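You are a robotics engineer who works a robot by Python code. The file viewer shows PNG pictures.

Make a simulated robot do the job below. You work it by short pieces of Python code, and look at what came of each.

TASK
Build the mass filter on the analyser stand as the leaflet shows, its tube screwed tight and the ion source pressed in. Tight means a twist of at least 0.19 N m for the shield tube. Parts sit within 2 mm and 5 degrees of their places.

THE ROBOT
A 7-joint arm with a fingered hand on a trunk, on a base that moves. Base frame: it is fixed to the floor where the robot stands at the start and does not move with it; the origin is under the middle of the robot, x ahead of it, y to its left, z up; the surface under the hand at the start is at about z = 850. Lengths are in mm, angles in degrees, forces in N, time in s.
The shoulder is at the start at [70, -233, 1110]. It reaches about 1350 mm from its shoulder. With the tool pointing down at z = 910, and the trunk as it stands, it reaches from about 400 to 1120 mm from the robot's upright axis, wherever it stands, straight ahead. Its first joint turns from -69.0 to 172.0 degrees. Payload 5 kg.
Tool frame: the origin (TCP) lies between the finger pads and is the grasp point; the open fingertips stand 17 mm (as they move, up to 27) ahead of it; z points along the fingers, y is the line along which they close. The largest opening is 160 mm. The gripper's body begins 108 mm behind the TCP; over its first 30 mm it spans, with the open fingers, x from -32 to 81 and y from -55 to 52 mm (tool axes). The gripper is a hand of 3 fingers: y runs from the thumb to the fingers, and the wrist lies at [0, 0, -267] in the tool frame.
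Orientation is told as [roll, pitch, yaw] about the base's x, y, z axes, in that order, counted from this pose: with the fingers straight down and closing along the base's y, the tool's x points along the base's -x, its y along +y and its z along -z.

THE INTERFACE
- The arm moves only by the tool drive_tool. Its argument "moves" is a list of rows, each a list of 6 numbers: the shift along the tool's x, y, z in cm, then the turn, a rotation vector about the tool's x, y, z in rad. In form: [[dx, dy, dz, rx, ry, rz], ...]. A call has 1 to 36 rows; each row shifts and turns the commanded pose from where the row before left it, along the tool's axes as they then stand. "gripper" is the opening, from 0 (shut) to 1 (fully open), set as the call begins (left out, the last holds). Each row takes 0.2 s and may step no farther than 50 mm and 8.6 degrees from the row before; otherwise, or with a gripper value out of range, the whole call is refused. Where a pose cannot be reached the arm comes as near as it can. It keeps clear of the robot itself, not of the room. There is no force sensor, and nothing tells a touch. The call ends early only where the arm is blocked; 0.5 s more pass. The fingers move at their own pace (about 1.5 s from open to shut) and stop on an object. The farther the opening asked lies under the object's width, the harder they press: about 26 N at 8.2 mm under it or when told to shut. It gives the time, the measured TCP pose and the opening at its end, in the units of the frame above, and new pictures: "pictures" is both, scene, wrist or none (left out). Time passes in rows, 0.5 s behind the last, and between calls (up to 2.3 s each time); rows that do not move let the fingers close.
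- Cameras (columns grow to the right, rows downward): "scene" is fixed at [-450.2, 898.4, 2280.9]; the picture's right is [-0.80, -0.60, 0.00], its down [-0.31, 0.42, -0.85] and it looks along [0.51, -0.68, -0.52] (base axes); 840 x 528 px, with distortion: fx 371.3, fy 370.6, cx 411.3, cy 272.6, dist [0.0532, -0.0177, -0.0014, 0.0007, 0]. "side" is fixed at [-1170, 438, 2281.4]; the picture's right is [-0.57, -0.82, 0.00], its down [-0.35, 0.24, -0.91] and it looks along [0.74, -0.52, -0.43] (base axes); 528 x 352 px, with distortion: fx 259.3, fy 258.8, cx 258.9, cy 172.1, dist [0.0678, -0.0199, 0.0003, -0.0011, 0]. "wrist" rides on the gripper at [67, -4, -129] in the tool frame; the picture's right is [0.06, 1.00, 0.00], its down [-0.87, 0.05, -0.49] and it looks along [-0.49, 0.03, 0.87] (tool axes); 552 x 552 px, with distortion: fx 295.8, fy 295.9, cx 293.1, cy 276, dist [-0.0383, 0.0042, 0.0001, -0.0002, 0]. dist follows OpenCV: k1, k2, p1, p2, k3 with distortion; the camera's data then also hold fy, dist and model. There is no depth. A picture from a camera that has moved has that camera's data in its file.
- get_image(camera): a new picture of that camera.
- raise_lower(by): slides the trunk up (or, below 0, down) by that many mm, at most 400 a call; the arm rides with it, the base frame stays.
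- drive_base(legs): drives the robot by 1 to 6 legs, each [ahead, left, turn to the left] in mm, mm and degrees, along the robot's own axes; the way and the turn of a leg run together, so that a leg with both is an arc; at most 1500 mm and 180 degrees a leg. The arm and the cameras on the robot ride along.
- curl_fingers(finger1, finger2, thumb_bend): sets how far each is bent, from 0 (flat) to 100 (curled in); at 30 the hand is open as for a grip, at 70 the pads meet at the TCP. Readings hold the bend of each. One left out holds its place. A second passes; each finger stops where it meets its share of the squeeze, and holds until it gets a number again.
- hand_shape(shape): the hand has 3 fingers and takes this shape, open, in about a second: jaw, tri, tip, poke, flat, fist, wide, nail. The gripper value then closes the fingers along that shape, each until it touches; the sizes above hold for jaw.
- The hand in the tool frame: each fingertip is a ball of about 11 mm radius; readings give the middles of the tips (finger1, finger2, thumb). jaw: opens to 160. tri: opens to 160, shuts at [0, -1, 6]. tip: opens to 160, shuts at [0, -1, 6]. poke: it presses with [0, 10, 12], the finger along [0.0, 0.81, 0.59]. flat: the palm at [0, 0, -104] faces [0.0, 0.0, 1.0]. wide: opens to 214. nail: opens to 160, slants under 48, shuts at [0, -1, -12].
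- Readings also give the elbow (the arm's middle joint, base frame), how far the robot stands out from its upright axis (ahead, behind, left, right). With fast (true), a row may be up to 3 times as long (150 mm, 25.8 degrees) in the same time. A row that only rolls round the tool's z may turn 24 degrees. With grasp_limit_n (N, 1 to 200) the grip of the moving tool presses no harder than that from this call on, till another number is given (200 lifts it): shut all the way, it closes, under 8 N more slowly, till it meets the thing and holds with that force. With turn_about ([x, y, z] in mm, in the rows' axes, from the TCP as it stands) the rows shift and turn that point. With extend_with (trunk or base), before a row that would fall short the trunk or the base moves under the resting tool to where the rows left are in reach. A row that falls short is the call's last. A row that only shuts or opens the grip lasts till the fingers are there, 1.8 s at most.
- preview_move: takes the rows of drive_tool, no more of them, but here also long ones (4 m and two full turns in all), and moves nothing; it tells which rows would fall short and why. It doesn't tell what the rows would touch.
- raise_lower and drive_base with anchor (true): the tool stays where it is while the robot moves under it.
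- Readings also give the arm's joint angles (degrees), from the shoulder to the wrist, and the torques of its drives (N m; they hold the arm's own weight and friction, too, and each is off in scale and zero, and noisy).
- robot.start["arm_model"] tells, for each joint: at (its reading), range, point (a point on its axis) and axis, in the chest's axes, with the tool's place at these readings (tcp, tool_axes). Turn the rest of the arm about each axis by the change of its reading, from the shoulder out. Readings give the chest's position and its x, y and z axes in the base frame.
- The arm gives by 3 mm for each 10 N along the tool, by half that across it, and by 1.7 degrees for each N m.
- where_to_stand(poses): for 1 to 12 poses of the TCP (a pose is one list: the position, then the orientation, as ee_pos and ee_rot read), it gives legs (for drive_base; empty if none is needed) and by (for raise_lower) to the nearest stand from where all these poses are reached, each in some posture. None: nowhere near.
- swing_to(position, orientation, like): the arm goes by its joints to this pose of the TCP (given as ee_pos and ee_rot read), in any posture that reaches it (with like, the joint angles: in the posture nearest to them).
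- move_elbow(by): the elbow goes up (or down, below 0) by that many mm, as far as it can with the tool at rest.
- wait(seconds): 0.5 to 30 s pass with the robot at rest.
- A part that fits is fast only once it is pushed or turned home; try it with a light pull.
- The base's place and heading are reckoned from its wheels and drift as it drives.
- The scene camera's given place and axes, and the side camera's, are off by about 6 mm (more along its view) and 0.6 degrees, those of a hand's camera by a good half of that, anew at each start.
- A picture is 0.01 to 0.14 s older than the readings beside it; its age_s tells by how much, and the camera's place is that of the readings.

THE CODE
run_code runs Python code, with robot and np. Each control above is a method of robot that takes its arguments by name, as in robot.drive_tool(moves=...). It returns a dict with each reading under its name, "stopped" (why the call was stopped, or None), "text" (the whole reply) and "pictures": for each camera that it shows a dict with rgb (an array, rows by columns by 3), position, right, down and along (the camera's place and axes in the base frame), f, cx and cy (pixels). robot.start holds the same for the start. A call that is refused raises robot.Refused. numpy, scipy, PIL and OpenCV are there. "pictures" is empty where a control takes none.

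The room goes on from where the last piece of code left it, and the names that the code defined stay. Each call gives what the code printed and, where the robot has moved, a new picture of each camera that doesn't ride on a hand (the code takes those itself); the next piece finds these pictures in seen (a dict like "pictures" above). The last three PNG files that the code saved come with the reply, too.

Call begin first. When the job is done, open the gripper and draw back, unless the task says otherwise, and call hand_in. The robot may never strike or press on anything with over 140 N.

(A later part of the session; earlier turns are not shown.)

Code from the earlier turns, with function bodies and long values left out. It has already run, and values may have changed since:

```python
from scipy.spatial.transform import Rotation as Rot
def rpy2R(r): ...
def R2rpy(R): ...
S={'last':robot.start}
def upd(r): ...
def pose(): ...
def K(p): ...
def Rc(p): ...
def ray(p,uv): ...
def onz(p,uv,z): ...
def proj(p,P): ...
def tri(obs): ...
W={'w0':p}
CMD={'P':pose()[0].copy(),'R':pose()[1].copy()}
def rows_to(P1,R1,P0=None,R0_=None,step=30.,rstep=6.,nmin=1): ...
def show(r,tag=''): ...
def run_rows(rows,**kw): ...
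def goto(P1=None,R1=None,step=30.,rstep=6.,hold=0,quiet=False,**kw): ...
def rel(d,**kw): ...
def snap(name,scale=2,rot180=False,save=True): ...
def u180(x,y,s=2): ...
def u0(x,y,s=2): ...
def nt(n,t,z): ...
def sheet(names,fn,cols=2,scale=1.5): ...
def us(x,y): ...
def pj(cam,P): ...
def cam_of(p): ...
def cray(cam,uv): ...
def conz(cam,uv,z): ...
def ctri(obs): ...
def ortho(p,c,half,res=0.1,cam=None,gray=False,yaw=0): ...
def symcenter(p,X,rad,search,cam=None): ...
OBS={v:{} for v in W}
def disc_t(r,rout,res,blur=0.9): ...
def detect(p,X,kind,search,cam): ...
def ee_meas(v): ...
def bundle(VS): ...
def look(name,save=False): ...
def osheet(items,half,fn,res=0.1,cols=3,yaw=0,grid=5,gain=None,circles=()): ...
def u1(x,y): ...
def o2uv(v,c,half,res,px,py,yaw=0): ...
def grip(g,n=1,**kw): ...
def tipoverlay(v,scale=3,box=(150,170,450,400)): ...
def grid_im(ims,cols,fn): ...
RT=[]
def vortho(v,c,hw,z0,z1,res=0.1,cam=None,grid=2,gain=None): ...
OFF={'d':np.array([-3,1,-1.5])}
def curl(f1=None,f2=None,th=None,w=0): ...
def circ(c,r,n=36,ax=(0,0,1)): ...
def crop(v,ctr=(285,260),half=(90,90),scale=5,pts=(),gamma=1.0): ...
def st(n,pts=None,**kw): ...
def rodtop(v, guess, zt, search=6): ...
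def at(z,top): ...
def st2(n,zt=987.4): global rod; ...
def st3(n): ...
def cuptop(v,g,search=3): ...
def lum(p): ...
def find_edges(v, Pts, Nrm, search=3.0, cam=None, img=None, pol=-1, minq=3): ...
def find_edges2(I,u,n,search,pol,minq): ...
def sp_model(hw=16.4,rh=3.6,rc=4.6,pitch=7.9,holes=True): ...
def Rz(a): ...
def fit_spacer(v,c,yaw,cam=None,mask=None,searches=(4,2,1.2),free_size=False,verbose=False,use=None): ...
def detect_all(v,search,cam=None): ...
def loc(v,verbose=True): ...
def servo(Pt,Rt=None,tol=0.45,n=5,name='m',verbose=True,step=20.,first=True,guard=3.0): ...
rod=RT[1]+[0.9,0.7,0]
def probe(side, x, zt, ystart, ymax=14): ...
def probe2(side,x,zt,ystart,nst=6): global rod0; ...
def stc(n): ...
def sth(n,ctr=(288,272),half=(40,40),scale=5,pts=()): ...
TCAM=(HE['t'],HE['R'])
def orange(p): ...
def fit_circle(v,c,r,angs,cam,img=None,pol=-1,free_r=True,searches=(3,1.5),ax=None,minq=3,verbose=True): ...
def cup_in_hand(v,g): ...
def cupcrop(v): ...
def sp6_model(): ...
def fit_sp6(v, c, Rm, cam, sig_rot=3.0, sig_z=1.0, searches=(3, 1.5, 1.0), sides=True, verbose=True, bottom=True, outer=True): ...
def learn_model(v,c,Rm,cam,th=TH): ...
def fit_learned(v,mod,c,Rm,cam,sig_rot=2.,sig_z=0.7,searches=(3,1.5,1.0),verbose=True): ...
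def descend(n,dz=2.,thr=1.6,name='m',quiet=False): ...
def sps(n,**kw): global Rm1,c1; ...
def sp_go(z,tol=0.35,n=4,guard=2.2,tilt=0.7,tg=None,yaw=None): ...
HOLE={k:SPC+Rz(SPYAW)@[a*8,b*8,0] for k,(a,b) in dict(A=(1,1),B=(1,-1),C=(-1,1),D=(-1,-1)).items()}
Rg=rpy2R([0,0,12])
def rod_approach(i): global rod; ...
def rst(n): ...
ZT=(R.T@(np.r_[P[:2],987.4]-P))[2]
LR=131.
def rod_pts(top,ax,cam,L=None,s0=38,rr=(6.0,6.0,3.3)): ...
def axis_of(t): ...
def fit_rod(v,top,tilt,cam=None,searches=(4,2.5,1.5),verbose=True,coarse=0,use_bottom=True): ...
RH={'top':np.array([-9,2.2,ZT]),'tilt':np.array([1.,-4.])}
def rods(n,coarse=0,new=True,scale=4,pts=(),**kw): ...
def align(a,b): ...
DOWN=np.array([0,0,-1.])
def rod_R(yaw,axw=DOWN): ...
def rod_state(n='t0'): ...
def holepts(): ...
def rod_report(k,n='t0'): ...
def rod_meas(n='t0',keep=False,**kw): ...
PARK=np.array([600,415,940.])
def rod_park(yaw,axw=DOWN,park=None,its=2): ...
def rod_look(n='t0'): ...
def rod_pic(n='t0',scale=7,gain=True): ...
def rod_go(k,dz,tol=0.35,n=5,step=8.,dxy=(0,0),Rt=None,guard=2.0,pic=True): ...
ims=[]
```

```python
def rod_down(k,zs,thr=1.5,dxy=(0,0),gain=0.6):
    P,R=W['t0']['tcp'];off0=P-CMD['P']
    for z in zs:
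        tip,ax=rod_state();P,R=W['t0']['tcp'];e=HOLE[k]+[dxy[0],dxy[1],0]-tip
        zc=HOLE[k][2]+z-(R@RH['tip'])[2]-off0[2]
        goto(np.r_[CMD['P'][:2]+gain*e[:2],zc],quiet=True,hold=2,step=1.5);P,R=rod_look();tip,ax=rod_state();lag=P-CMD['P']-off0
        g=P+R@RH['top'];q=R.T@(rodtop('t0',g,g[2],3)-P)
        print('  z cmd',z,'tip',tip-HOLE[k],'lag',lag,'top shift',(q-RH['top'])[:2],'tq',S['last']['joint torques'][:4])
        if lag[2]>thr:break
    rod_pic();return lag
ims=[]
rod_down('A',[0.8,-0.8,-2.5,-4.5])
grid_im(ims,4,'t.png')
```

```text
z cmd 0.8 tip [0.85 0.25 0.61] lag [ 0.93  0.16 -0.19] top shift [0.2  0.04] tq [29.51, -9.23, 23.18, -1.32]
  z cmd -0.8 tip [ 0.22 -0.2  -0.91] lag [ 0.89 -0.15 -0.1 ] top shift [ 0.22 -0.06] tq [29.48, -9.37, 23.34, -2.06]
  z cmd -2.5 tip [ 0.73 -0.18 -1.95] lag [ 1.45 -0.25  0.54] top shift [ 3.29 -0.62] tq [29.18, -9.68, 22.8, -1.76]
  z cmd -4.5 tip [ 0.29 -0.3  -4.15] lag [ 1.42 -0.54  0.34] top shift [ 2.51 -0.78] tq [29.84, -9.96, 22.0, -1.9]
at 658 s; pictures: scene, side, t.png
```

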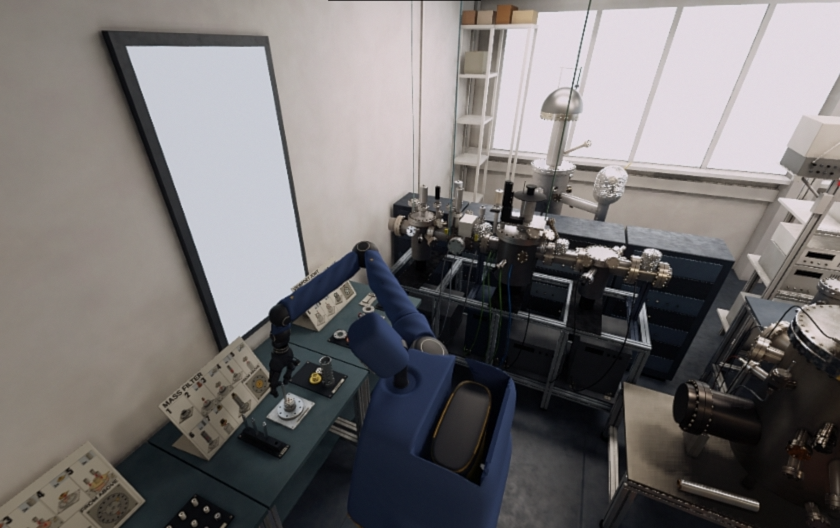

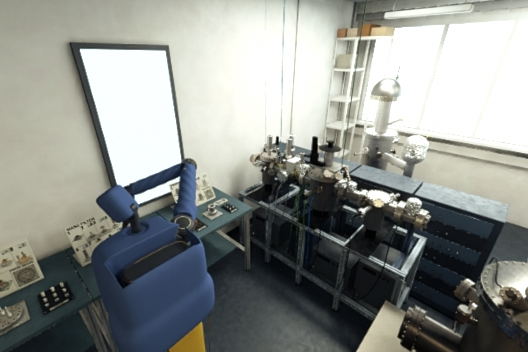

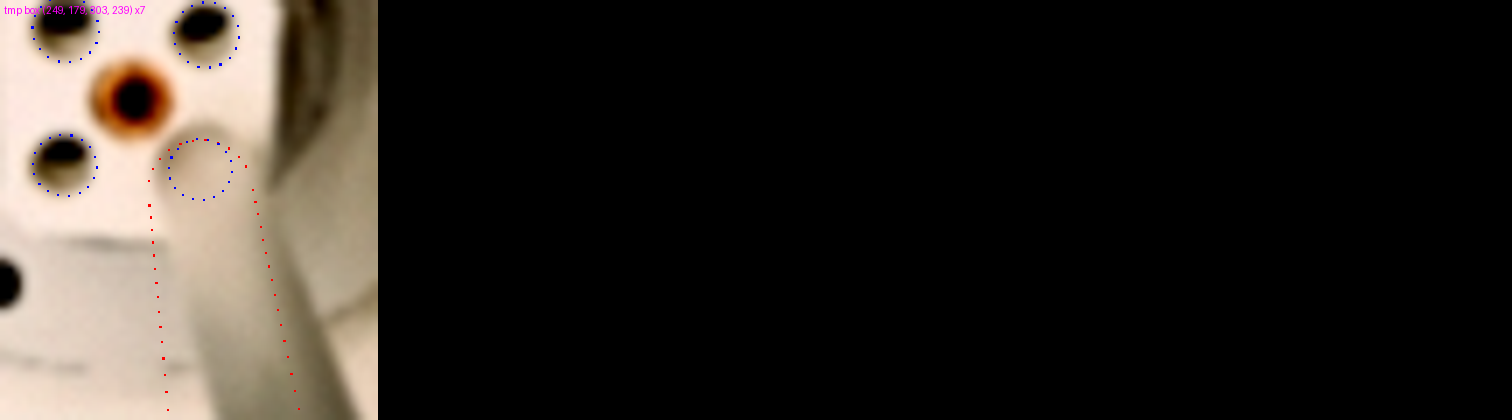

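```python
print(S['last']['fingertips'],S['last']['bend'])
P,R=W['t0']['tcp'];h=HOLE['A']
grid_im([crop('t0',ctr=(290,250),half=(80,85),scale=6,pts=[np.vstack(holepts()),circ(h+[0,0,121],3.4),circ(h+[0,0,111],6)],gamma=.9)],1,'t.png')
```

```text
[[15.6, 61.1, 5.8], [-15.2, 5.9, 3.4], [-0.6, -14.4, 4.7]] [45.0, 72.0, 69.0]
at 658 s; pictures: t.png
```

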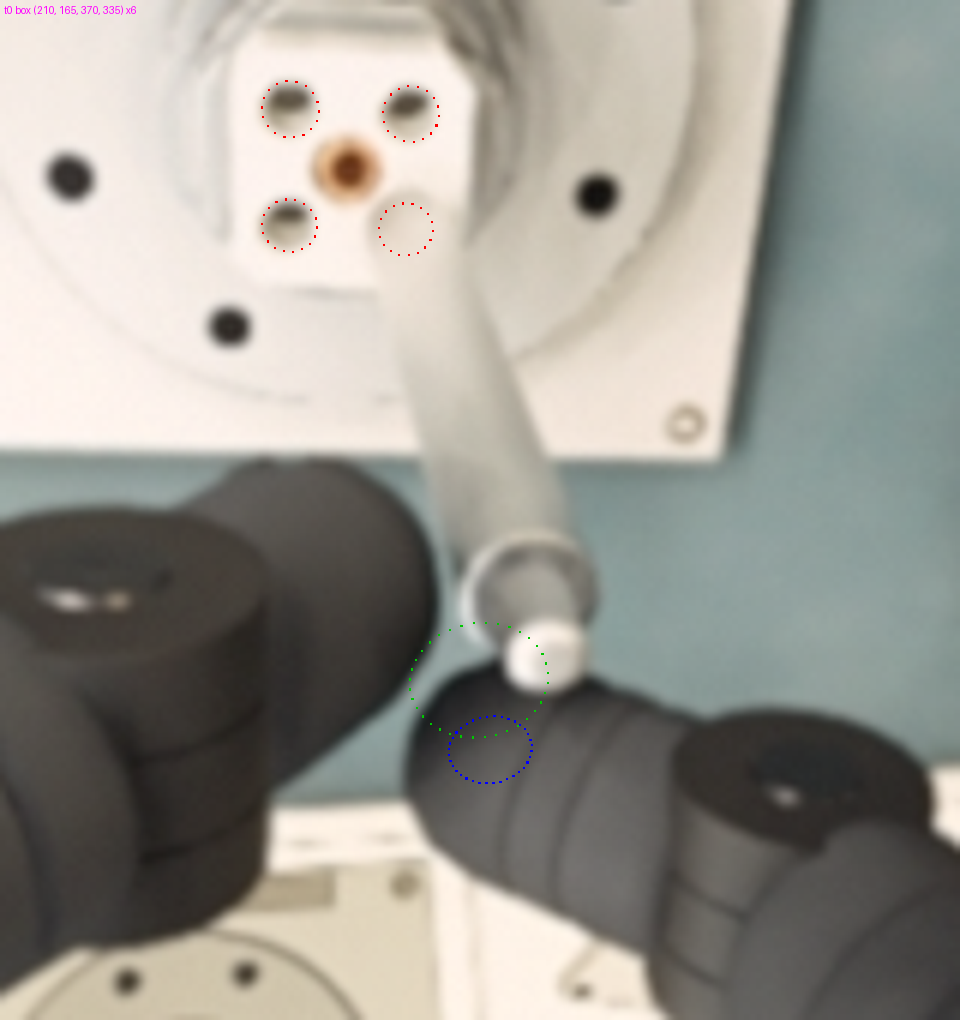

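```python
ims=[]
def pic(n):
    snap(n,save=False);loc(n,False);ims.append(crop(n,ctr=(290,250),half=(60,85),scale=3,pts=[np.vstack(holepts()),circ(h+[0,0,121],3.4),circ(h+[0,0,111],6)],gamma=.9))
curl(None,70,67);pic('a');curl(None,67,65);pic('b');curl(None,60,60);pic('c')
rel([0,0,45],step=8,quiet=True,hold=1);pic('d')
grid_im(ims,4,'t.png')
```

```text
curl (None, 70, 67) [45.0, 70.0, 67.0] [[15.6, 61.1, 5.8], [-15.3, 9.8, 6.3], [0.1, -17.7, 4.5]] 
curl (None, 67, 65) [45.0, 67.0, 65.0] [[15.6, 61.1, 5.8], [-14.8, 15.8, 4.9], [-0.3, -22.2, 5.2]] 
curl (None, 60, 60) [45.0, 60.0, 60.0] [[15.6, 61.1, 5.8], [-14.8, 30.2, 5.6], [-0.3, -32.3, 5.1]]
at 663 s; pictures: scene, side, t.png
```

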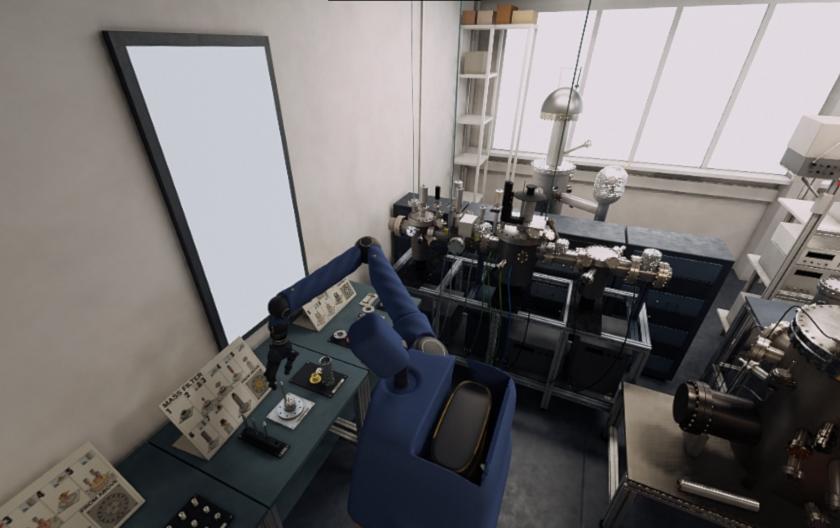

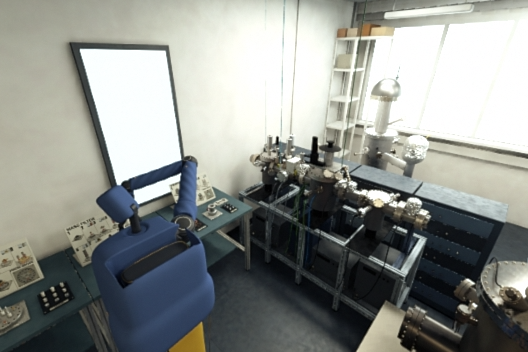

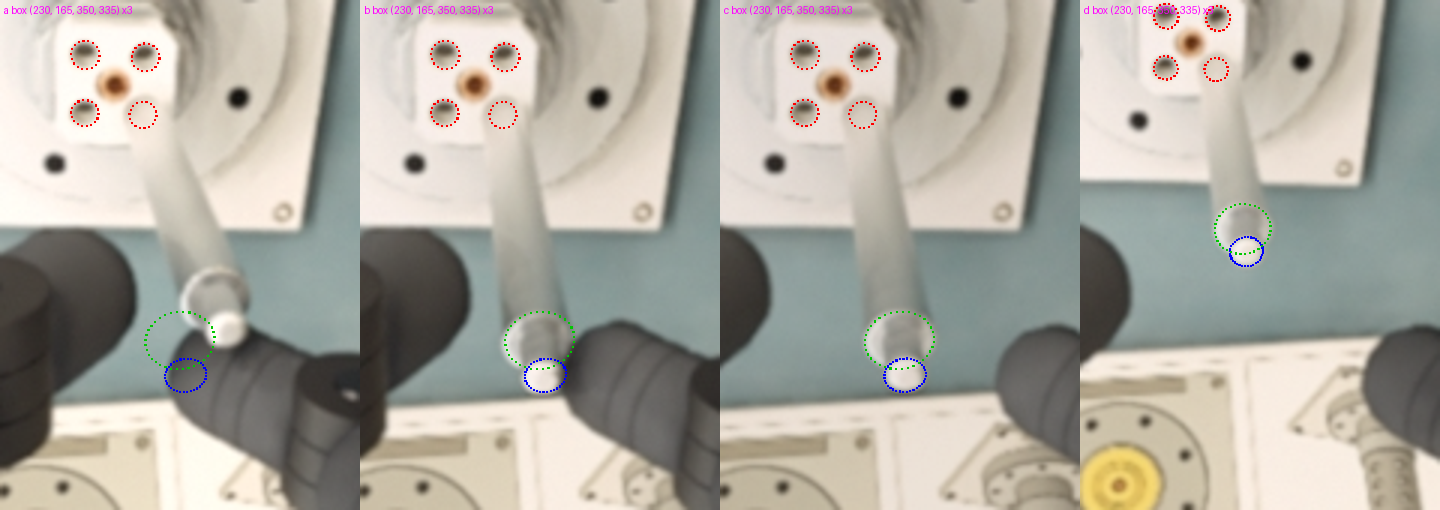

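```python
print('rod A top',rodtop('d',HOLE['A']+[0,0,121],1040.9,4)-HOLE['A'])
goto(CMD['P']+[0,60,0],[0,0,12],quiet=True);curl(45,62,62);GR=np.array([-9.6,2.0,-9.3]);OFF['d']=np.array([-3.3,3.5,-1.5])
def rod_approach(i,zsafe=1085):
    global rod
    goto(np.r_[(RT[i]-Rg@GR-OFF['d'])[:2],zsafe],Rg,quiet=True)
    servo(RT[i]+[0,0,32]-Rg@GR,Rg,name='g0',tol=1.0);rod=rodtop('g0',RT[i],987.4,9);print('lean',rod-RT[i])
    b=RT[i]+(rod-RT[i])*0.87
    servo(np.r_[b[:2],987.4]-Rg@GR,Rg,name='g1',tol=0.35,step=10,n=8);rod=rodtop('g1',rod,987.4,3);P,R=W['g1']['tcp'];print('top in tool',R.T@(rod-P))
rod_approach(2)
ZT=(W['g1']['tcp'][1].T@(rod-W['g1']['tcp'][0]))[2];ims=[]
def rst(n,pic=True):
    snap(n,save=False);P,R=loc(n,False);g=P+R@[GR[0],GR[1],ZT];q=rodtop(n,g,g[2],4);print('   top in tool',R.T@(q-P),S['last']['fingertips'][1:])
    if pic:ims.append(crop(n,ctr=(290,265),half=(55,60),scale=3,pts=[circ(q,3.4)],gamma=.7))
curl(None,66.5,69);rst('a');curl(None,67.3,69.6);rst('b');curl(None,68.5,69.7);rst('c');curl(None,70,69.7);rst('d')
rel([0,0,14],step=4,quiet=True,hold=1);rst('e')
for k in range(3):
    for d in([2,0,0],[-4,0,0],[2,2,0],[0,-4,0],[0,2,0]):rel(d,quiet=True)
    rst('f',False)
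grid_im(ims,5,'t.png')
```

```text
rod A top [  0.1  -0.1 121. ]
curl (45, 62, 62) [45.0, 62.0, 62.0] [[15.6, 61.1, 5.8], [-15.0, 26.7, 6.6], [-0.2, -28.4, 4.3]] 
servo g0 1 err [-0.16  0.13 -0.02] rpy [ 0.11 -0.01 11.96] off [-3.02  2.62 -1.48] hhhhhhhrr
lean [-0.1  0.2 -0. ]
servo g1 6 err [ 0.29 -0.15 -0.25] rpy [ 0.08  0.08 11.94] off [-3.44  2.56 -1.5 ] hhhhhhrr
top in tool [-9.44  2.33 -9.56]
curl (None, 66.5, 69) [45.0, 66.0, 69.0] [[15.6, 61.1, 5.8], [-14.6, 19.3, 5.5], [0.4, -14.0, 5.2]] 
   top in tool [-9.25  2.28 -9.56] [[-14.6, 19.3, 5.5], [0.4, -14.0, 5.2]]
curl (None, 67.3, 69.6) [45.0, 67.0, 69.0] [[15.6, 61.1, 5.8], [-14.7, 16.6, 6.0], [0.4, -14.0, 5.2]] 
   top in tool [-9.47  2.33 -9.56] [[-14.7, 16.6, 6.0], [0.4, -14.0, 5.2]]
curl (None, 68.5, 69.7) [45.0, 68.0, 69.0] [[15.6, 61.1, 5.8], [-15.5, 13.8, 7.8], [0.5, -14.8, 4.9]] 
   top in tool [-9.32  0.22 -9.56] [[-15.5, 13.8, 7.8], [0.5, -14.8, 4.9]]
curl (None, 70, 69.7) [45.0, 69.0, 70.0] [[15.6, 61.1, 5.8], [-14.9, 12.6, 8.0], [-0.4, -14.1, 6.3]] 
   top in tool [-8.59 -0.34 -9.56] [[-14.9, 12.6, 8.0], [-0.4, -14.1, 6.3]]
   top in tool [-8.2  -0.26 -9.56] [[-14.9, 12.6, 8.0], [0.2, -14.8, 6.9]]
   top in tool [-8.3  -0.28 -9.56] [[-14.9, 12.6, 8.0], [0.2, -14.8, 6.9]]
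   top in tool [-8.12 -0.14 -9.56] [[-14.9, 12.6, 8.0], [-0.8, -13.5, 5.5]]
   top in tool [-8.1  -0.24 -9.56] [[-14.9, 12.6, 8.0], [-0.8, -13.5, 5.5]]
at 687 s; pictures: scene, side, t.png
```

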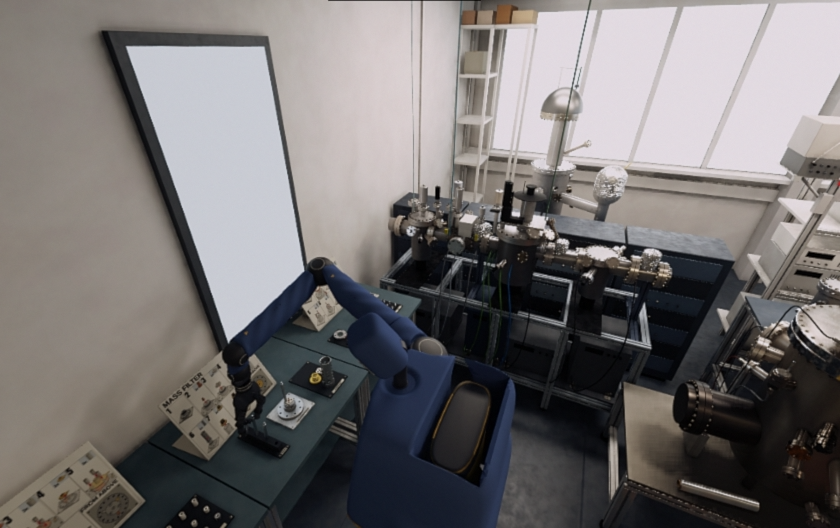

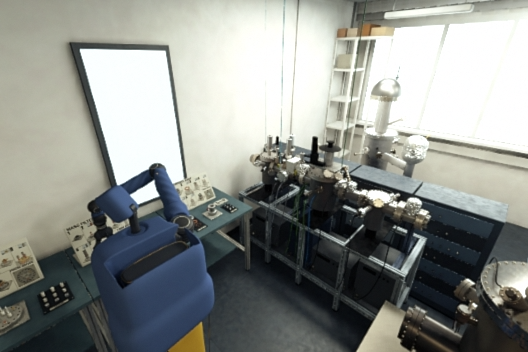

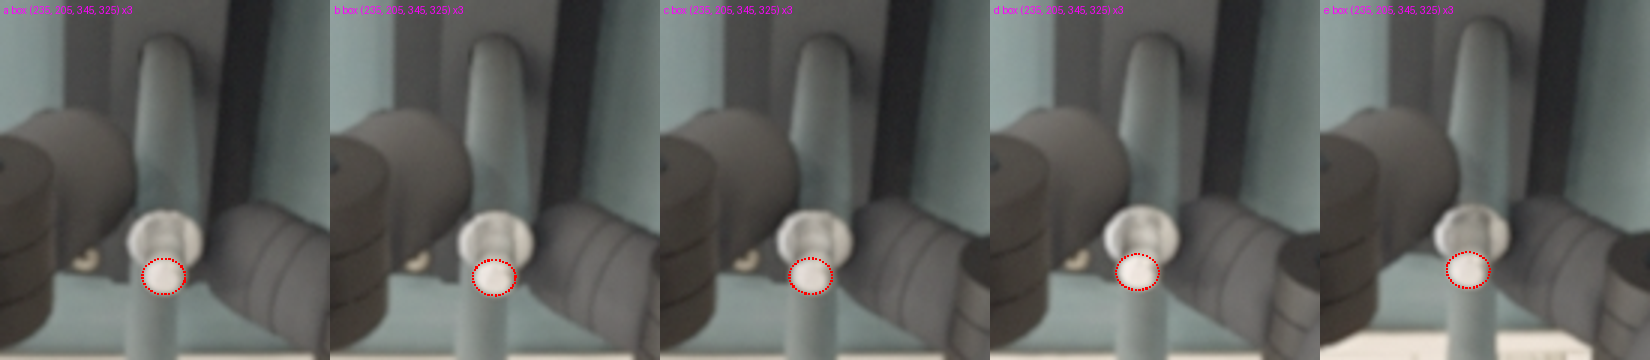

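```python
ims=[]
rel([0,0,22],step=4,quiet=True,hold=2);RH['top']=np.array([-8.2,-0.2,ZT]);RH['tilt']=np.array([0.,0.]);rods('t0',coarse=4.5)
rel([0,0,45],step=6,quiet=True,hold=1);rods('t0',coarse=0.9)
PARK=np.array([640,415,940.]);OFF['d']=np.array([-3.2,3,-1.3])
goto(CMD['P']+[5,-62,0],step=6,quiet=True,hold=2);rods('t0',coarse=0.9)
rod_park(25.7)
grid_im(ims,5,'t.png')
```

```text
t0 rod top [-8.25  0.68 -9.56] tilt [ 0.91 -1.24] tip [ -6.17  -2.16 121.39] dr [ 0.08 -0.04] n [43, 11, 14] px 0.11
t0 rod top [-7.82  0.76 -9.56] tilt [ 0.79 -1.28] tip [ -6.03  -2.17 121.4 ] dr [ 0.11 -0.45] n [43, 11, 13] px 0.11
t0 rod top [-7.67  0.52 -9.56] tilt [ 0.65 -0.91] tip [ -6.19  -1.56 121.42] dr [-0.01 -0.43] n [41, 11, 13] px 0.11
t0 rod top [-7.64  0.73 -9.56] tilt [ 0.7  -1.52] tip [ -6.03  -2.74 121.39] dr [ 0.04 -0.38] n [40, 11, 13] px 0.1
t0 rod top [-7.63  0.67 -9.56] tilt [ 0.81 -1.58] tip [ -5.77  -2.93 121.38] dr [ 0.   -0.37] n [40, 10, 11] px 0.14
at 696 s; pictures: scene, side, t.png
```

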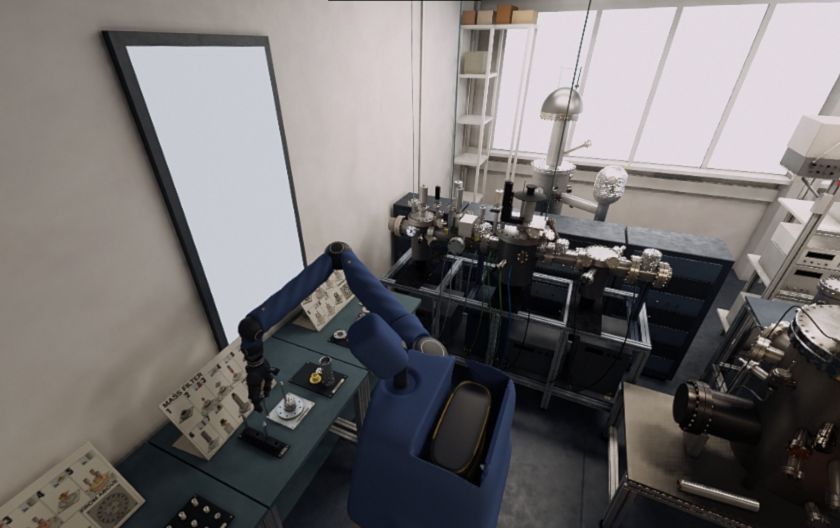

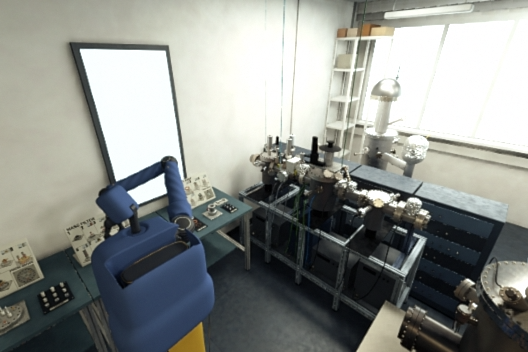

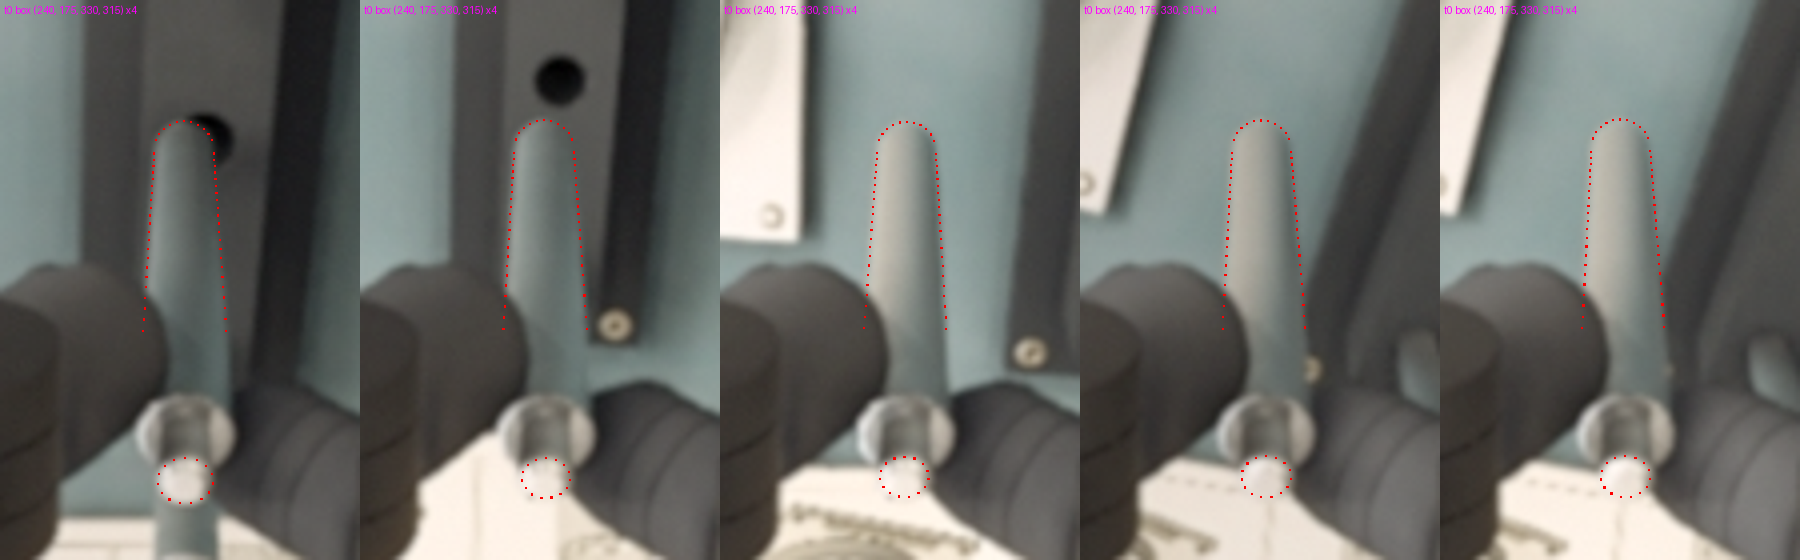

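```python
ims=[];rod_look()
rod_go('C',22,dxy=(-14,8),tol=3,n=1,guard=0,step=6,pic=False)
rod_go('C',12,tol=1,n=2,guard=0,step=5)
rod_go('C',2.5,tol=0.3,n=6,step=4)
grid_im(ims,4,'t.png');grid_im([crop('t0',ctr=(290,250),half=(80,85),scale=4)],1,'t2.png')
```

```text
tip-hole [-13.62   9.33  21.92] lean(top) [0.38 0.19] off [-2.61  3.35 -2.31] in-hand tilt [ 0.81 -1.58] top [-7.63  0.67] hhhhhhtttrr
  tip-hole [ 0.35 -0.44 11.79] lean(top) [0.33 0.12] off [-2.31  2.84 -2.52] in-hand tilt [ 0.81 -1.58] top [-7.63  0.67] hhhhhhhtttrr
  tip-hole [-0.18 -0.53  3.05] lean(top) [0.34 0.22] off [-2.79  3.16 -2.67] in-hand tilt [ 0.81 -1.58] top [-7.63  0.67] hhhhhhhttrr
at 706 s; pictures: scene, side, t.png, t2.png
```

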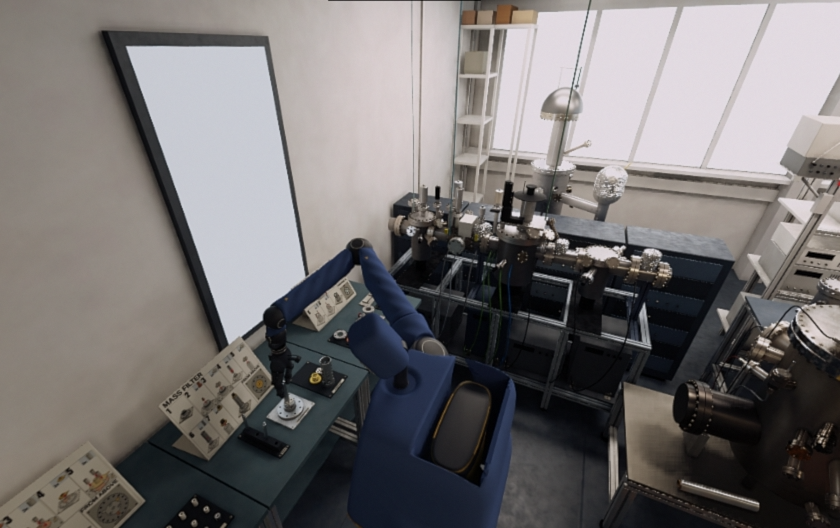

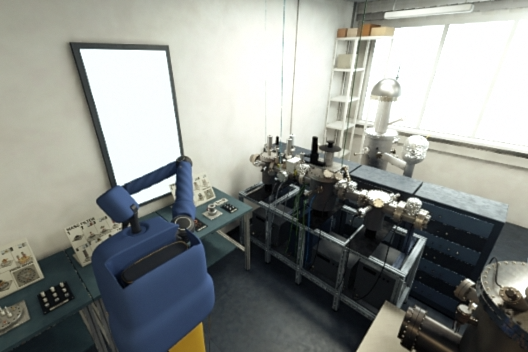

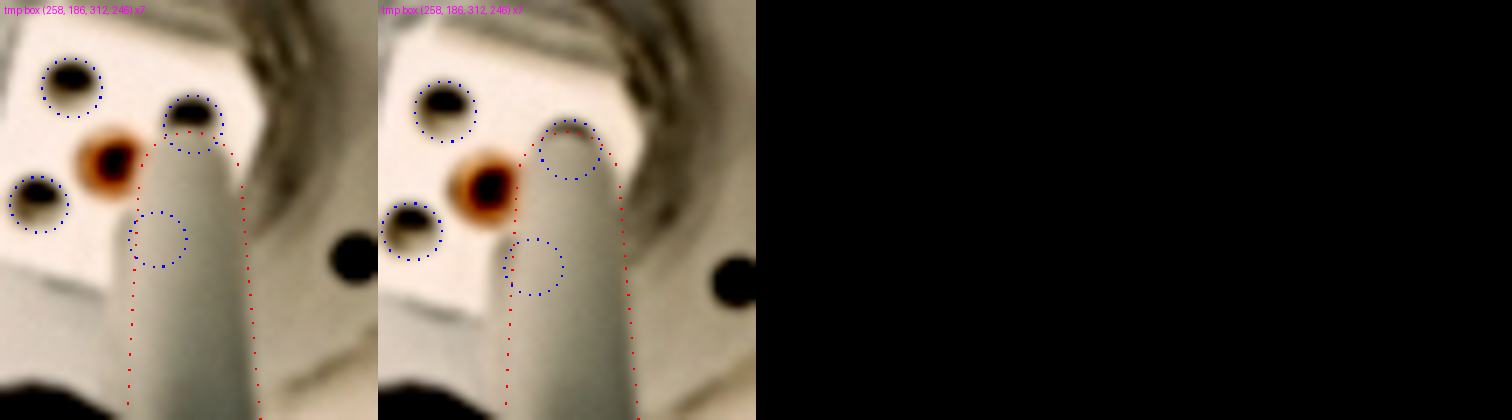

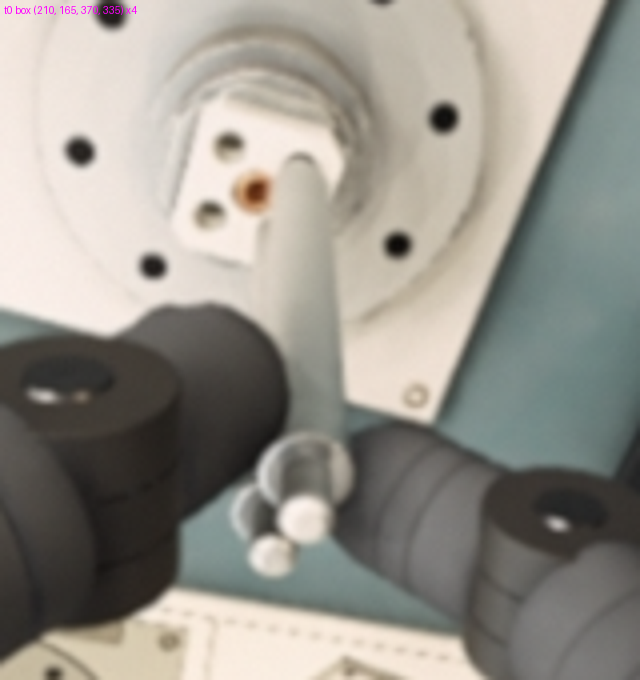

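```python
def top_now():
    P,R=W['t0']['tcp'];g=P+R@RH['top'];return R.T@(rodtop('t0',g,g[2],3)-P)
def rod_down(k,zs,thr=1.5,dxy=(0,0),gain=0.6,sthr=0.8):
    P,R=W['t0']['tcp'];off0=P-CMD['P'];q0=top_now()
    for z in zs:
        tip,ax=rod_state();P,R=W['t0']['tcp'];e=HOLE[k]+[dxy[0],dxy[1],0]-tip
        zc=HOLE[k][2]+z-(R@RH['tip'])[2]-off0[2]
        goto(np.r_[CMD['P'][:2]+gain*e[:2],zc],quiet=True,hold=2,step=1.5);P,R=rod_look();tip,ax=rod_state();lag=P-CMD['P']-off0
        sh=(top_now()-q0)[:2]
        print('  z cmd',z,'tip',tip-HOLE[k],'lag',lag,'top shift',sh)
        if lag[2]>thr or np.abs(sh).max()>sthr:print('  stop');break
    rod_pic();return lag
ims=[]
rod_down('C',[1.0,-0.7,-2.5,-4.5,-6.5,-8.5])
grid_im(ims+[crop('t0',ctr=(290,250),half=(63,70),scale=3)],2,'t.png')
```

```text
z cmd 1.0 tip [-0.58  0.05  0.81] lag [-0.53  0.31 -0.19] top shift [-0.09 -0.04]
  z cmd -0.7 tip [ 0.14 -0.11 -0.9 ] lag [-0.09  0.15 -0.2 ] top shift [-0.18 -0.09]
  z cmd -2.5 tip [ 0.24 -0.1  -2.59] lag [ 0.01 -0.01 -0.1 ] top shift [-0.27 -0.13]
  z cmd -4.5 tip [-0.05  0.07 -4.94] lag [-0.09  0.23 -0.44] top shift [-0.13  0.05]
  z cmd -6.5 tip [-0.32 -0.29 -6.41] lag [-0.33 -0.15  0.09] top shift [-0.13  0.05]
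  z cmd -8.5 tip [ 0.81  0.05 -8.39] lag [0.51 0.07 0.11] top shift [-0.27 -0.13]
at 712 s; pictures: scene, side, t.png
```

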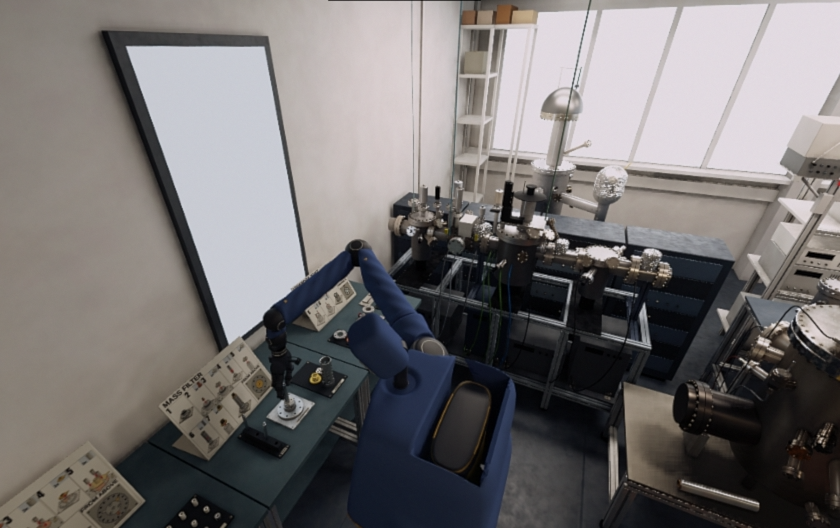

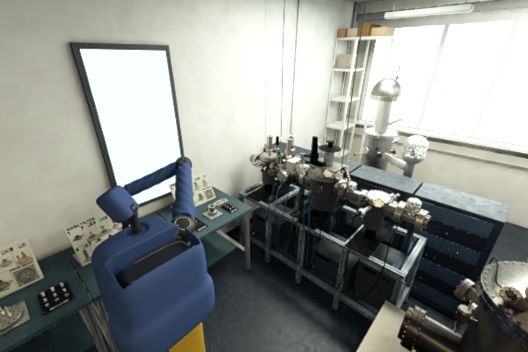

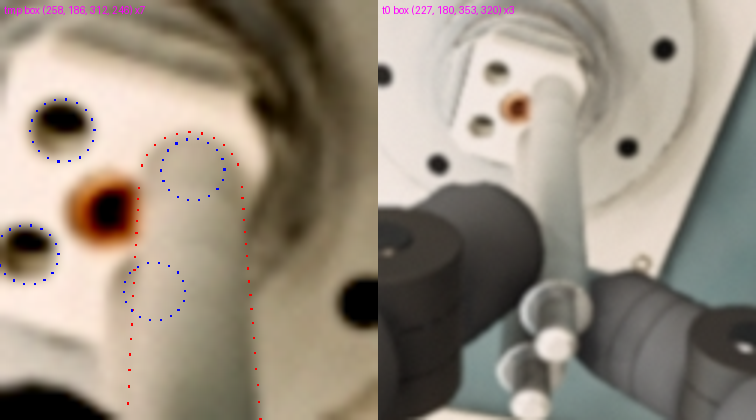

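```python
ims=[]
def allpts(ks): return [np.vstack([circ(HOLE[k]+[0,0,121],3.4,18) for k in ks]),np.vstack([circ(HOLE[k]+[0,0,111],6,18) for k in ks])]
def pic(n,ks):
    snap(n,save=False);loc(n,False);ims.append(crop(n,ctr=(290,260),half=(55,70),scale=3,pts=allpts(ks),gamma=.9))
curl(None,67,67);pic('a','AC');curl(None,62,62)
rel([0,0,45],step=8,quiet=True,hold=1);pic('b','AC')
for k in 'AC':print(k,rodtop('b',HOLE[k]+[0,0,121],1040.9,2.5)-HOLE[k])
goto(CMD['P']+[0,70,0],[0,0,12],quiet=True)
def rod_pinch():
    global ZT
    ZT=(W['g1']['tcp'][1].T@(rod-W['g1']['tcp'][0]))[2]
    curl(None,66.5,69);rst('a',False);curl(None,67.3,69.6);rst('b',False);curl(None,68.5,69.7);rst('c',False);curl(None,70,69.7);rst('d')
    rel([0,0,14],step=4,quiet=True,hold=1);rst('e')
    for k in range(2):
        for d in([2,0,0],[-4,0,0],[2,2,0],[0,-4,0],[0,2,0]):rel(d,quiet=True)
        rst('f',False)
GR=np.array([-9.9,1.6,-9.3]);rod_approach(3);rod_pinch()
grid_im(ims,4,'t.png')
```

```text
curl (None, 67, 67) [45.0, 67.0, 66.0] [[15.6, 61.1, 5.8], [-14.4, 16.7, 6.9], [-0.1, -19.1, 5.5]] 
curl (None, 62, 62) [45.0, 62.0, 62.0] [[15.6, 61.1, 5.8], [-14.2, 26.6, 7.4], [-0.1, -28.3, 5.2]] 
A [  0.1   0.  121. ]
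C [  0.5  -0.2 121. ]
servo g0 0 err [0.16 0.92 0.19] rpy [ 0.21 -0.   12.13] off [-3.04  3.92 -1.11] hhhhhhr
lean [-0.5  -0.1   0.09]
servo g1 7 err [-0.22 -0.39 -0.42] rpy [ 0.19  0.   12.18] off [-2.77  4.11 -1.63] hhhhhr
top in tool [-9.7   1.83 -9.71]
curl (None, 66.5, 69) [45.0, 66.0, 69.0] [[15.6, 61.1, 5.8], [-14.8, 19.7, 6.0], [0.7, -14.1, 5.2]] 
   top in tool [-9.6   1.15 -9.72] [[-14.8, 19.7, 6.0], [0.7, -14.1, 5.2]]
curl (None, 67.3, 69.6) [45.0, 67.0, 69.0] [[15.6, 61.1, 5.8], [-15.8, 17.2, 6.2], [0.7, -14.1, 5.2]] 
   top in tool [-9.6   1.15 -9.72] [[-15.8, 17.2, 6.2], [0.7, -14.1, 5.2]]
curl (None, 68.5, 69.7) [45.0, 68.0, 69.0] [[15.6, 61.1, 5.8], [-15.1, 15.1, 6.6], [0.7, -14.1, 5.2]] 
   top in tool [-9.61  0.23 -9.72] [[-15.1, 15.1, 6.6], [0.7, -14.1, 5.2]]
curl (None, 70, 69.7) [45.0, 69.0, 69.0] [[15.6, 61.1, 5.8], [-14.5, 11.5, 7.3], [0.7, -14.1, 5.2]] 
   top in tool [-14.27   2.4   -9.71] [[-14.5, 11.5, 7.3], [0.7, -14.1, 5.2]]
   top in tool [-14.6    3.96  -9.7 ] [[-14.5, 11.5, 7.3], [0.3, -13.0, 4.6]]
   top in tool [-14.58   3.86  -9.7 ] [[-14.5, 11.5, 7.3], [0.3, -13.0, 4.6]]
   top in tool [-14.58   3.86  -9.71] [[-14.5, 11.5, 7.3], [0.3, -13.0, 4.6]]
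at 737 s; pictures: scene, side, t.png
```

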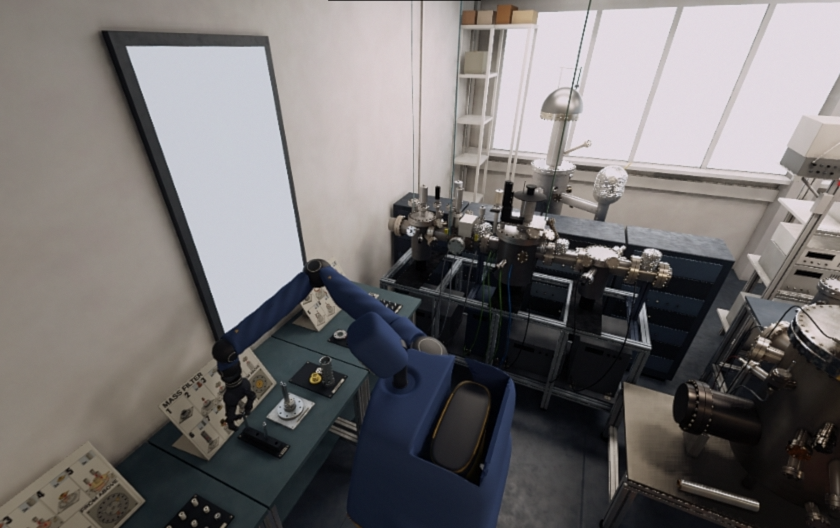

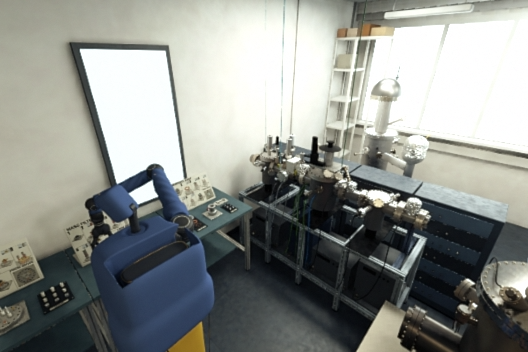

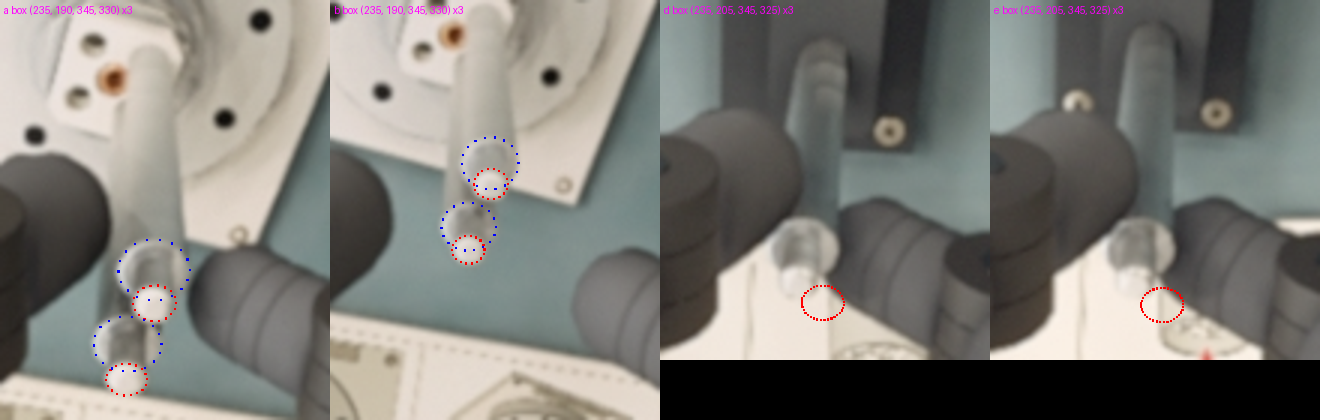

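```python
def shoulder(n,g):
    x=fit_circle(n,[g[0],g[1],ZT+10],6.1,np.arange(-110,111,10),TCAM,pol=-1,free_r=True,searches=(5,2.5,1.5),verbose=False);return x
for n in('a','b','c','d','e','f'):print(n,shoulder(n,[-9.6,0]))
P,R=W['f']['tcp'];x=shoulder('f',[-9.6,0])
grid_im([crop('f',ctr=(288,275),half=(45,45),scale=7,pts=[P+circ([x[0],x[1],ZT+10],x[2])@R.T],gamma=.8)],1,'t.png')
```

```text
a [-10.48   1.99   6.22]
b [-10.5    1.99   6.24]
c [-10.56   0.89   6.33]
d [-10.48  -1.38   6.08]
e [-10.35  -0.31   6.08]
f [-10.56  -0.42   6.12]
at 737 s; pictures: t.png
```

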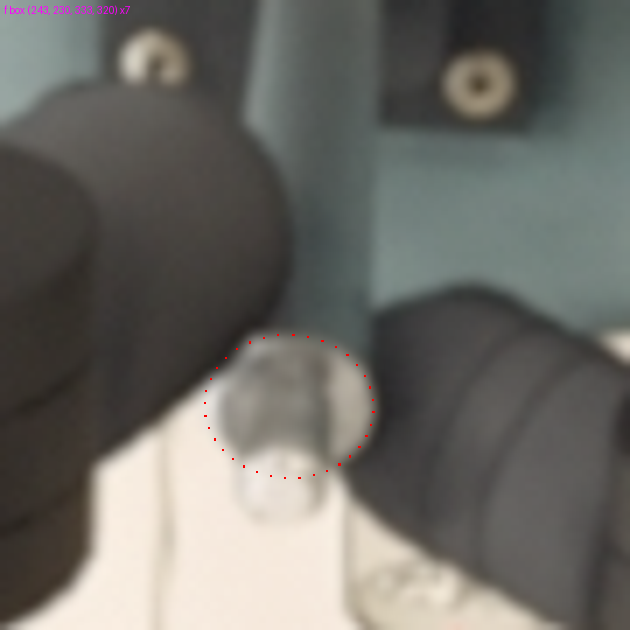

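```python
ims=[]
def rst(n,pic=True):
    snap(n,save=False);P,R=loc(n,False);x=shoulder(n,[-9.3,0.5]);print('   shoulder in tool',x,S['last']['fingertips'][1:])
    if pic:ims.append(crop(n,ctr=(290,265),half=(55,60),scale=3,pts=[P+circ([x[0],x[1],ZT+10],x[2])@R.T],gamma=.7))
    return x
servo(np.r_[RT[3][:2],987.9]-Rg@[-10.3,-0.4,ZT],Rg,name='g1',tol=0.6,step=4,n=3)
curl(None,66,67);curl(None,65,66)
def centre_on_rod(tx=-9.5,ty=1.6,n=7):
    global ZT
    for i in range(n):
        snap('g1',save=False);P,R=loc('g1',False);ZT=-(987.4-P[2]);x=shoulder('g1',[tx,ty]);e=np.array([x[0]-tx,x[1]-ty,0]);ez=-(ZT+9.4)
        if abs(e[0])<0.3 and abs(e[1])<0.5 and abs(ez)<0.6:break
        goto(CMD['P']+0.8*(R@e+[0,0,ez]),quiet=True,hold=2)
    print('centred',i,x,'ZT',ZT)
def rod_pinch():
    curl(None,66.5,69);curl(None,67.3,69.6);rst('b',False);curl(None,68.5,69.7);rst('c',False);curl(None,70,69.7);rst('d')
    rel([0,0,14],step=4,quiet=True,hold=1);rst('e')
    for k in range(2):
        for d in([2,0,0],[-4,0,0],[2,2,0],[0,-4,0],[0,2,0]):rel(d,quiet=True)
        rst('f',False)
centre_on_rod();rod_pinch()
grid_im(ims,4,'t.png')
```

```text
servo g1 0 err [ 0.51 -0.39 -0.01] rpy [ 0.22 -0.05 12.16] off [-2.06  3.97 -1.37] hhhhh
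curl (None, 66, 67) [45.0, 66.0, 67.0] [[15.6, 61.1, 5.8], [-14.7, 17.6, 7.1], [0.1, -18.0, 5.1]] 
curl (None, 65, 66) [45.0, 65.0, 66.0] [[15.6, 61.1, 5.8], [-14.7, 20.8, 7.2], [-0.1, -19.8, 5.2]] 
centred 4 [-9.72  1.62  6.02] ZT -9.864077416002033
curl (None, 66.5, 69) [45.0, 66.0, 69.0] [[15.6, 61.1, 5.8], [-14.3, 18.8, 7.0], [0.1, -14.6, 4.6]] 
curl (None, 67.3, 69.6) [45.0, 67.0, 69.0] [[15.6, 61.1, 5.8], [-14.5, 16.9, 5.5], [0.1, -14.6, 4.6]] 
   shoulder in tool [-11.09   0.74   7.64] [[-14.5, 16.9, 5.5], [0.1, -14.6, 4.6]]
curl (None, 68.5, 69.7) [45.0, 68.0, 69.0] [[15.6, 61.1, 5.8], [-14.4, 13.5, 6.1], [0.1, -14.6, 4.6]] 
   shoulder in tool [-10.27   0.5    6.27] [[-14.4, 13.5, 6.1], [0.1, -14.6, 4.6]]
curl (None, 70, 69.7) [45.0, 69.0, 68.0] [[15.6, 61.1, 5.8], [-15.1, 11.3, 7.1], [0.2, -14.8, 4.3]] 
   shoulder in tool [-10.2   -1.24   6.16] [[-15.1, 11.3, 7.1], [0.2, -14.8, 4.3]]
   shoulder in tool [-10.08  -1.45   5.97] [[-15.1, 11.3, 7.1], [0.2, -14.8, 4.3]]
   shoulder in tool [-10.25  -1.65   6.17] [[-15.1, 11.3, 7.1], [0.2, -14.8, 4.3]]
   shoulder in tool [-10.33  -1.75   6.16] [[-15.1, 11.3, 7.1], [0.2, -14.8, 4.3]]
at 754 s; pictures: scene, side, t.png
```

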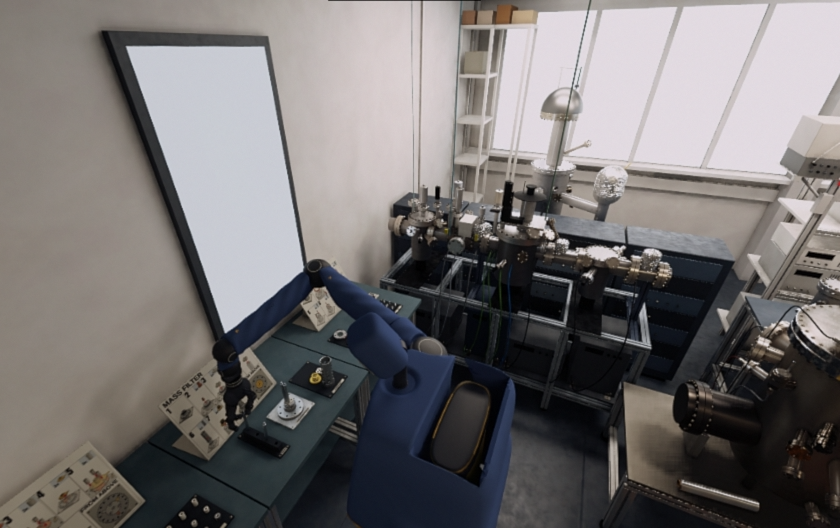

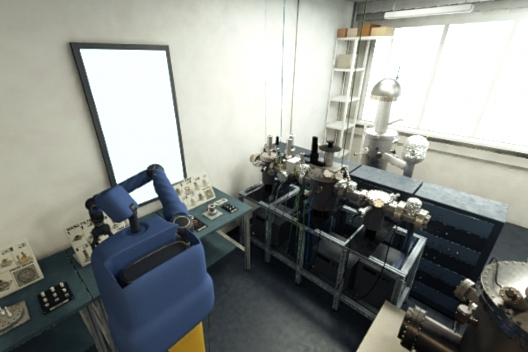

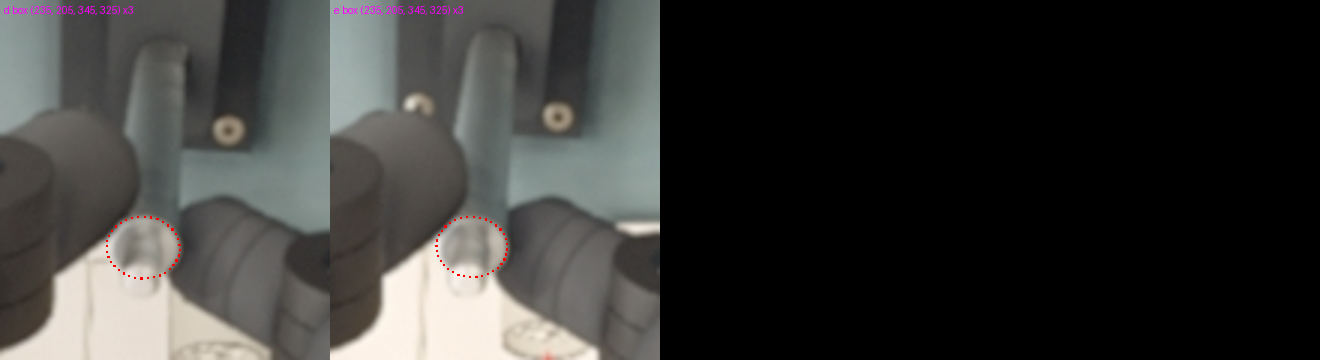

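```python
ims=[]
def regrip(i,x,tx,ty):
    servo(np.r_[RT[i][:2],987.9]-Rg@[x[0],x[1],ZT],Rg,name='g1',tol=0.6,step=4,n=3)
    curl(None,66,67);curl(None,65,66);centre_on_rod(tx,ty);rod_pinch()
regrip(3,[-10.3,-1.7],-8.7,1.6)
grid_im(ims,4,'t.png')
```

```text
servo g1 0 err [0.28 0.37 0.24] rpy [ 0.24 -0.02 12.18] off [-2.09  4.57 -1.13] hhhhh
curl (None, 66, 67) [45.0, 66.0, 66.0] [[15.6, 61.1, 5.8], [-15.1, 19.2, 6.2], [0.1, -18.5, 4.1]] 
curl (None, 65, 66) [45.0, 65.0, 65.0] [[15.6, 61.1, 5.8], [-14.9, 20.3, 5.4], [0.4, -19.8, 4.9]] 
centred 3 [-8.55  1.54  5.96] ZT -9.348440771288324
curl (None, 66.5, 69) [45.0, 66.0, 68.0] [[15.6, 61.1, 5.8], [-14.7, 19.1, 5.2], [-0.4, -13.8, 4.2]] 
curl (None, 67.3, 69.6) [45.0, 67.0, 68.0] [[15.6, 61.1, 5.8], [-14.3, 16.5, 6.0], [-0.2, -14.0, 4.2]] 
   shoulder in tool [-9.1   2.62  6.25] [[-14.3, 16.5, 6.0], [-0.2, -14.0, 4.2]]
curl (None, 68.5, 69.7) [45.0, 68.0, 70.0] [[15.6, 61.1, 5.8], [-15.0, 14.0, 6.0], [-0.2, -14.0, 4.2]] 
   shoulder in tool [-9.17  1.37  6.21] [[-15.0, 14.0, 6.0], [-0.2, -14.0, 4.2]]
curl (None, 70, 69.7) [45.0, 69.0, 69.0] [[15.6, 61.1, 5.8], [-14.6, 12.1, 7.0], [-0.6, -15.3, 5.0]] 
   shoulder in tool [-9.2  -0.12  6.21] [[-14.6, 12.1, 7.0], [-0.6, -15.3, 5.0]]
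   shoulder in tool [-9.23 -1.05  6.24] [[-14.9, 10.9, 6.0], [-0.6, -15.3, 5.0]]
   shoulder in tool [-9.44 -1.16  6.33] [[-14.9, 10.9, 6.0], [-0.1, -16.0, 5.6]]
   shoulder in tool [-9.15 -1.11  6.21] [[-14.9, 10.9, 6.0], [-0.1, -16.0, 5.6]]
at 771 s; pictures: scene, side, t.png
```

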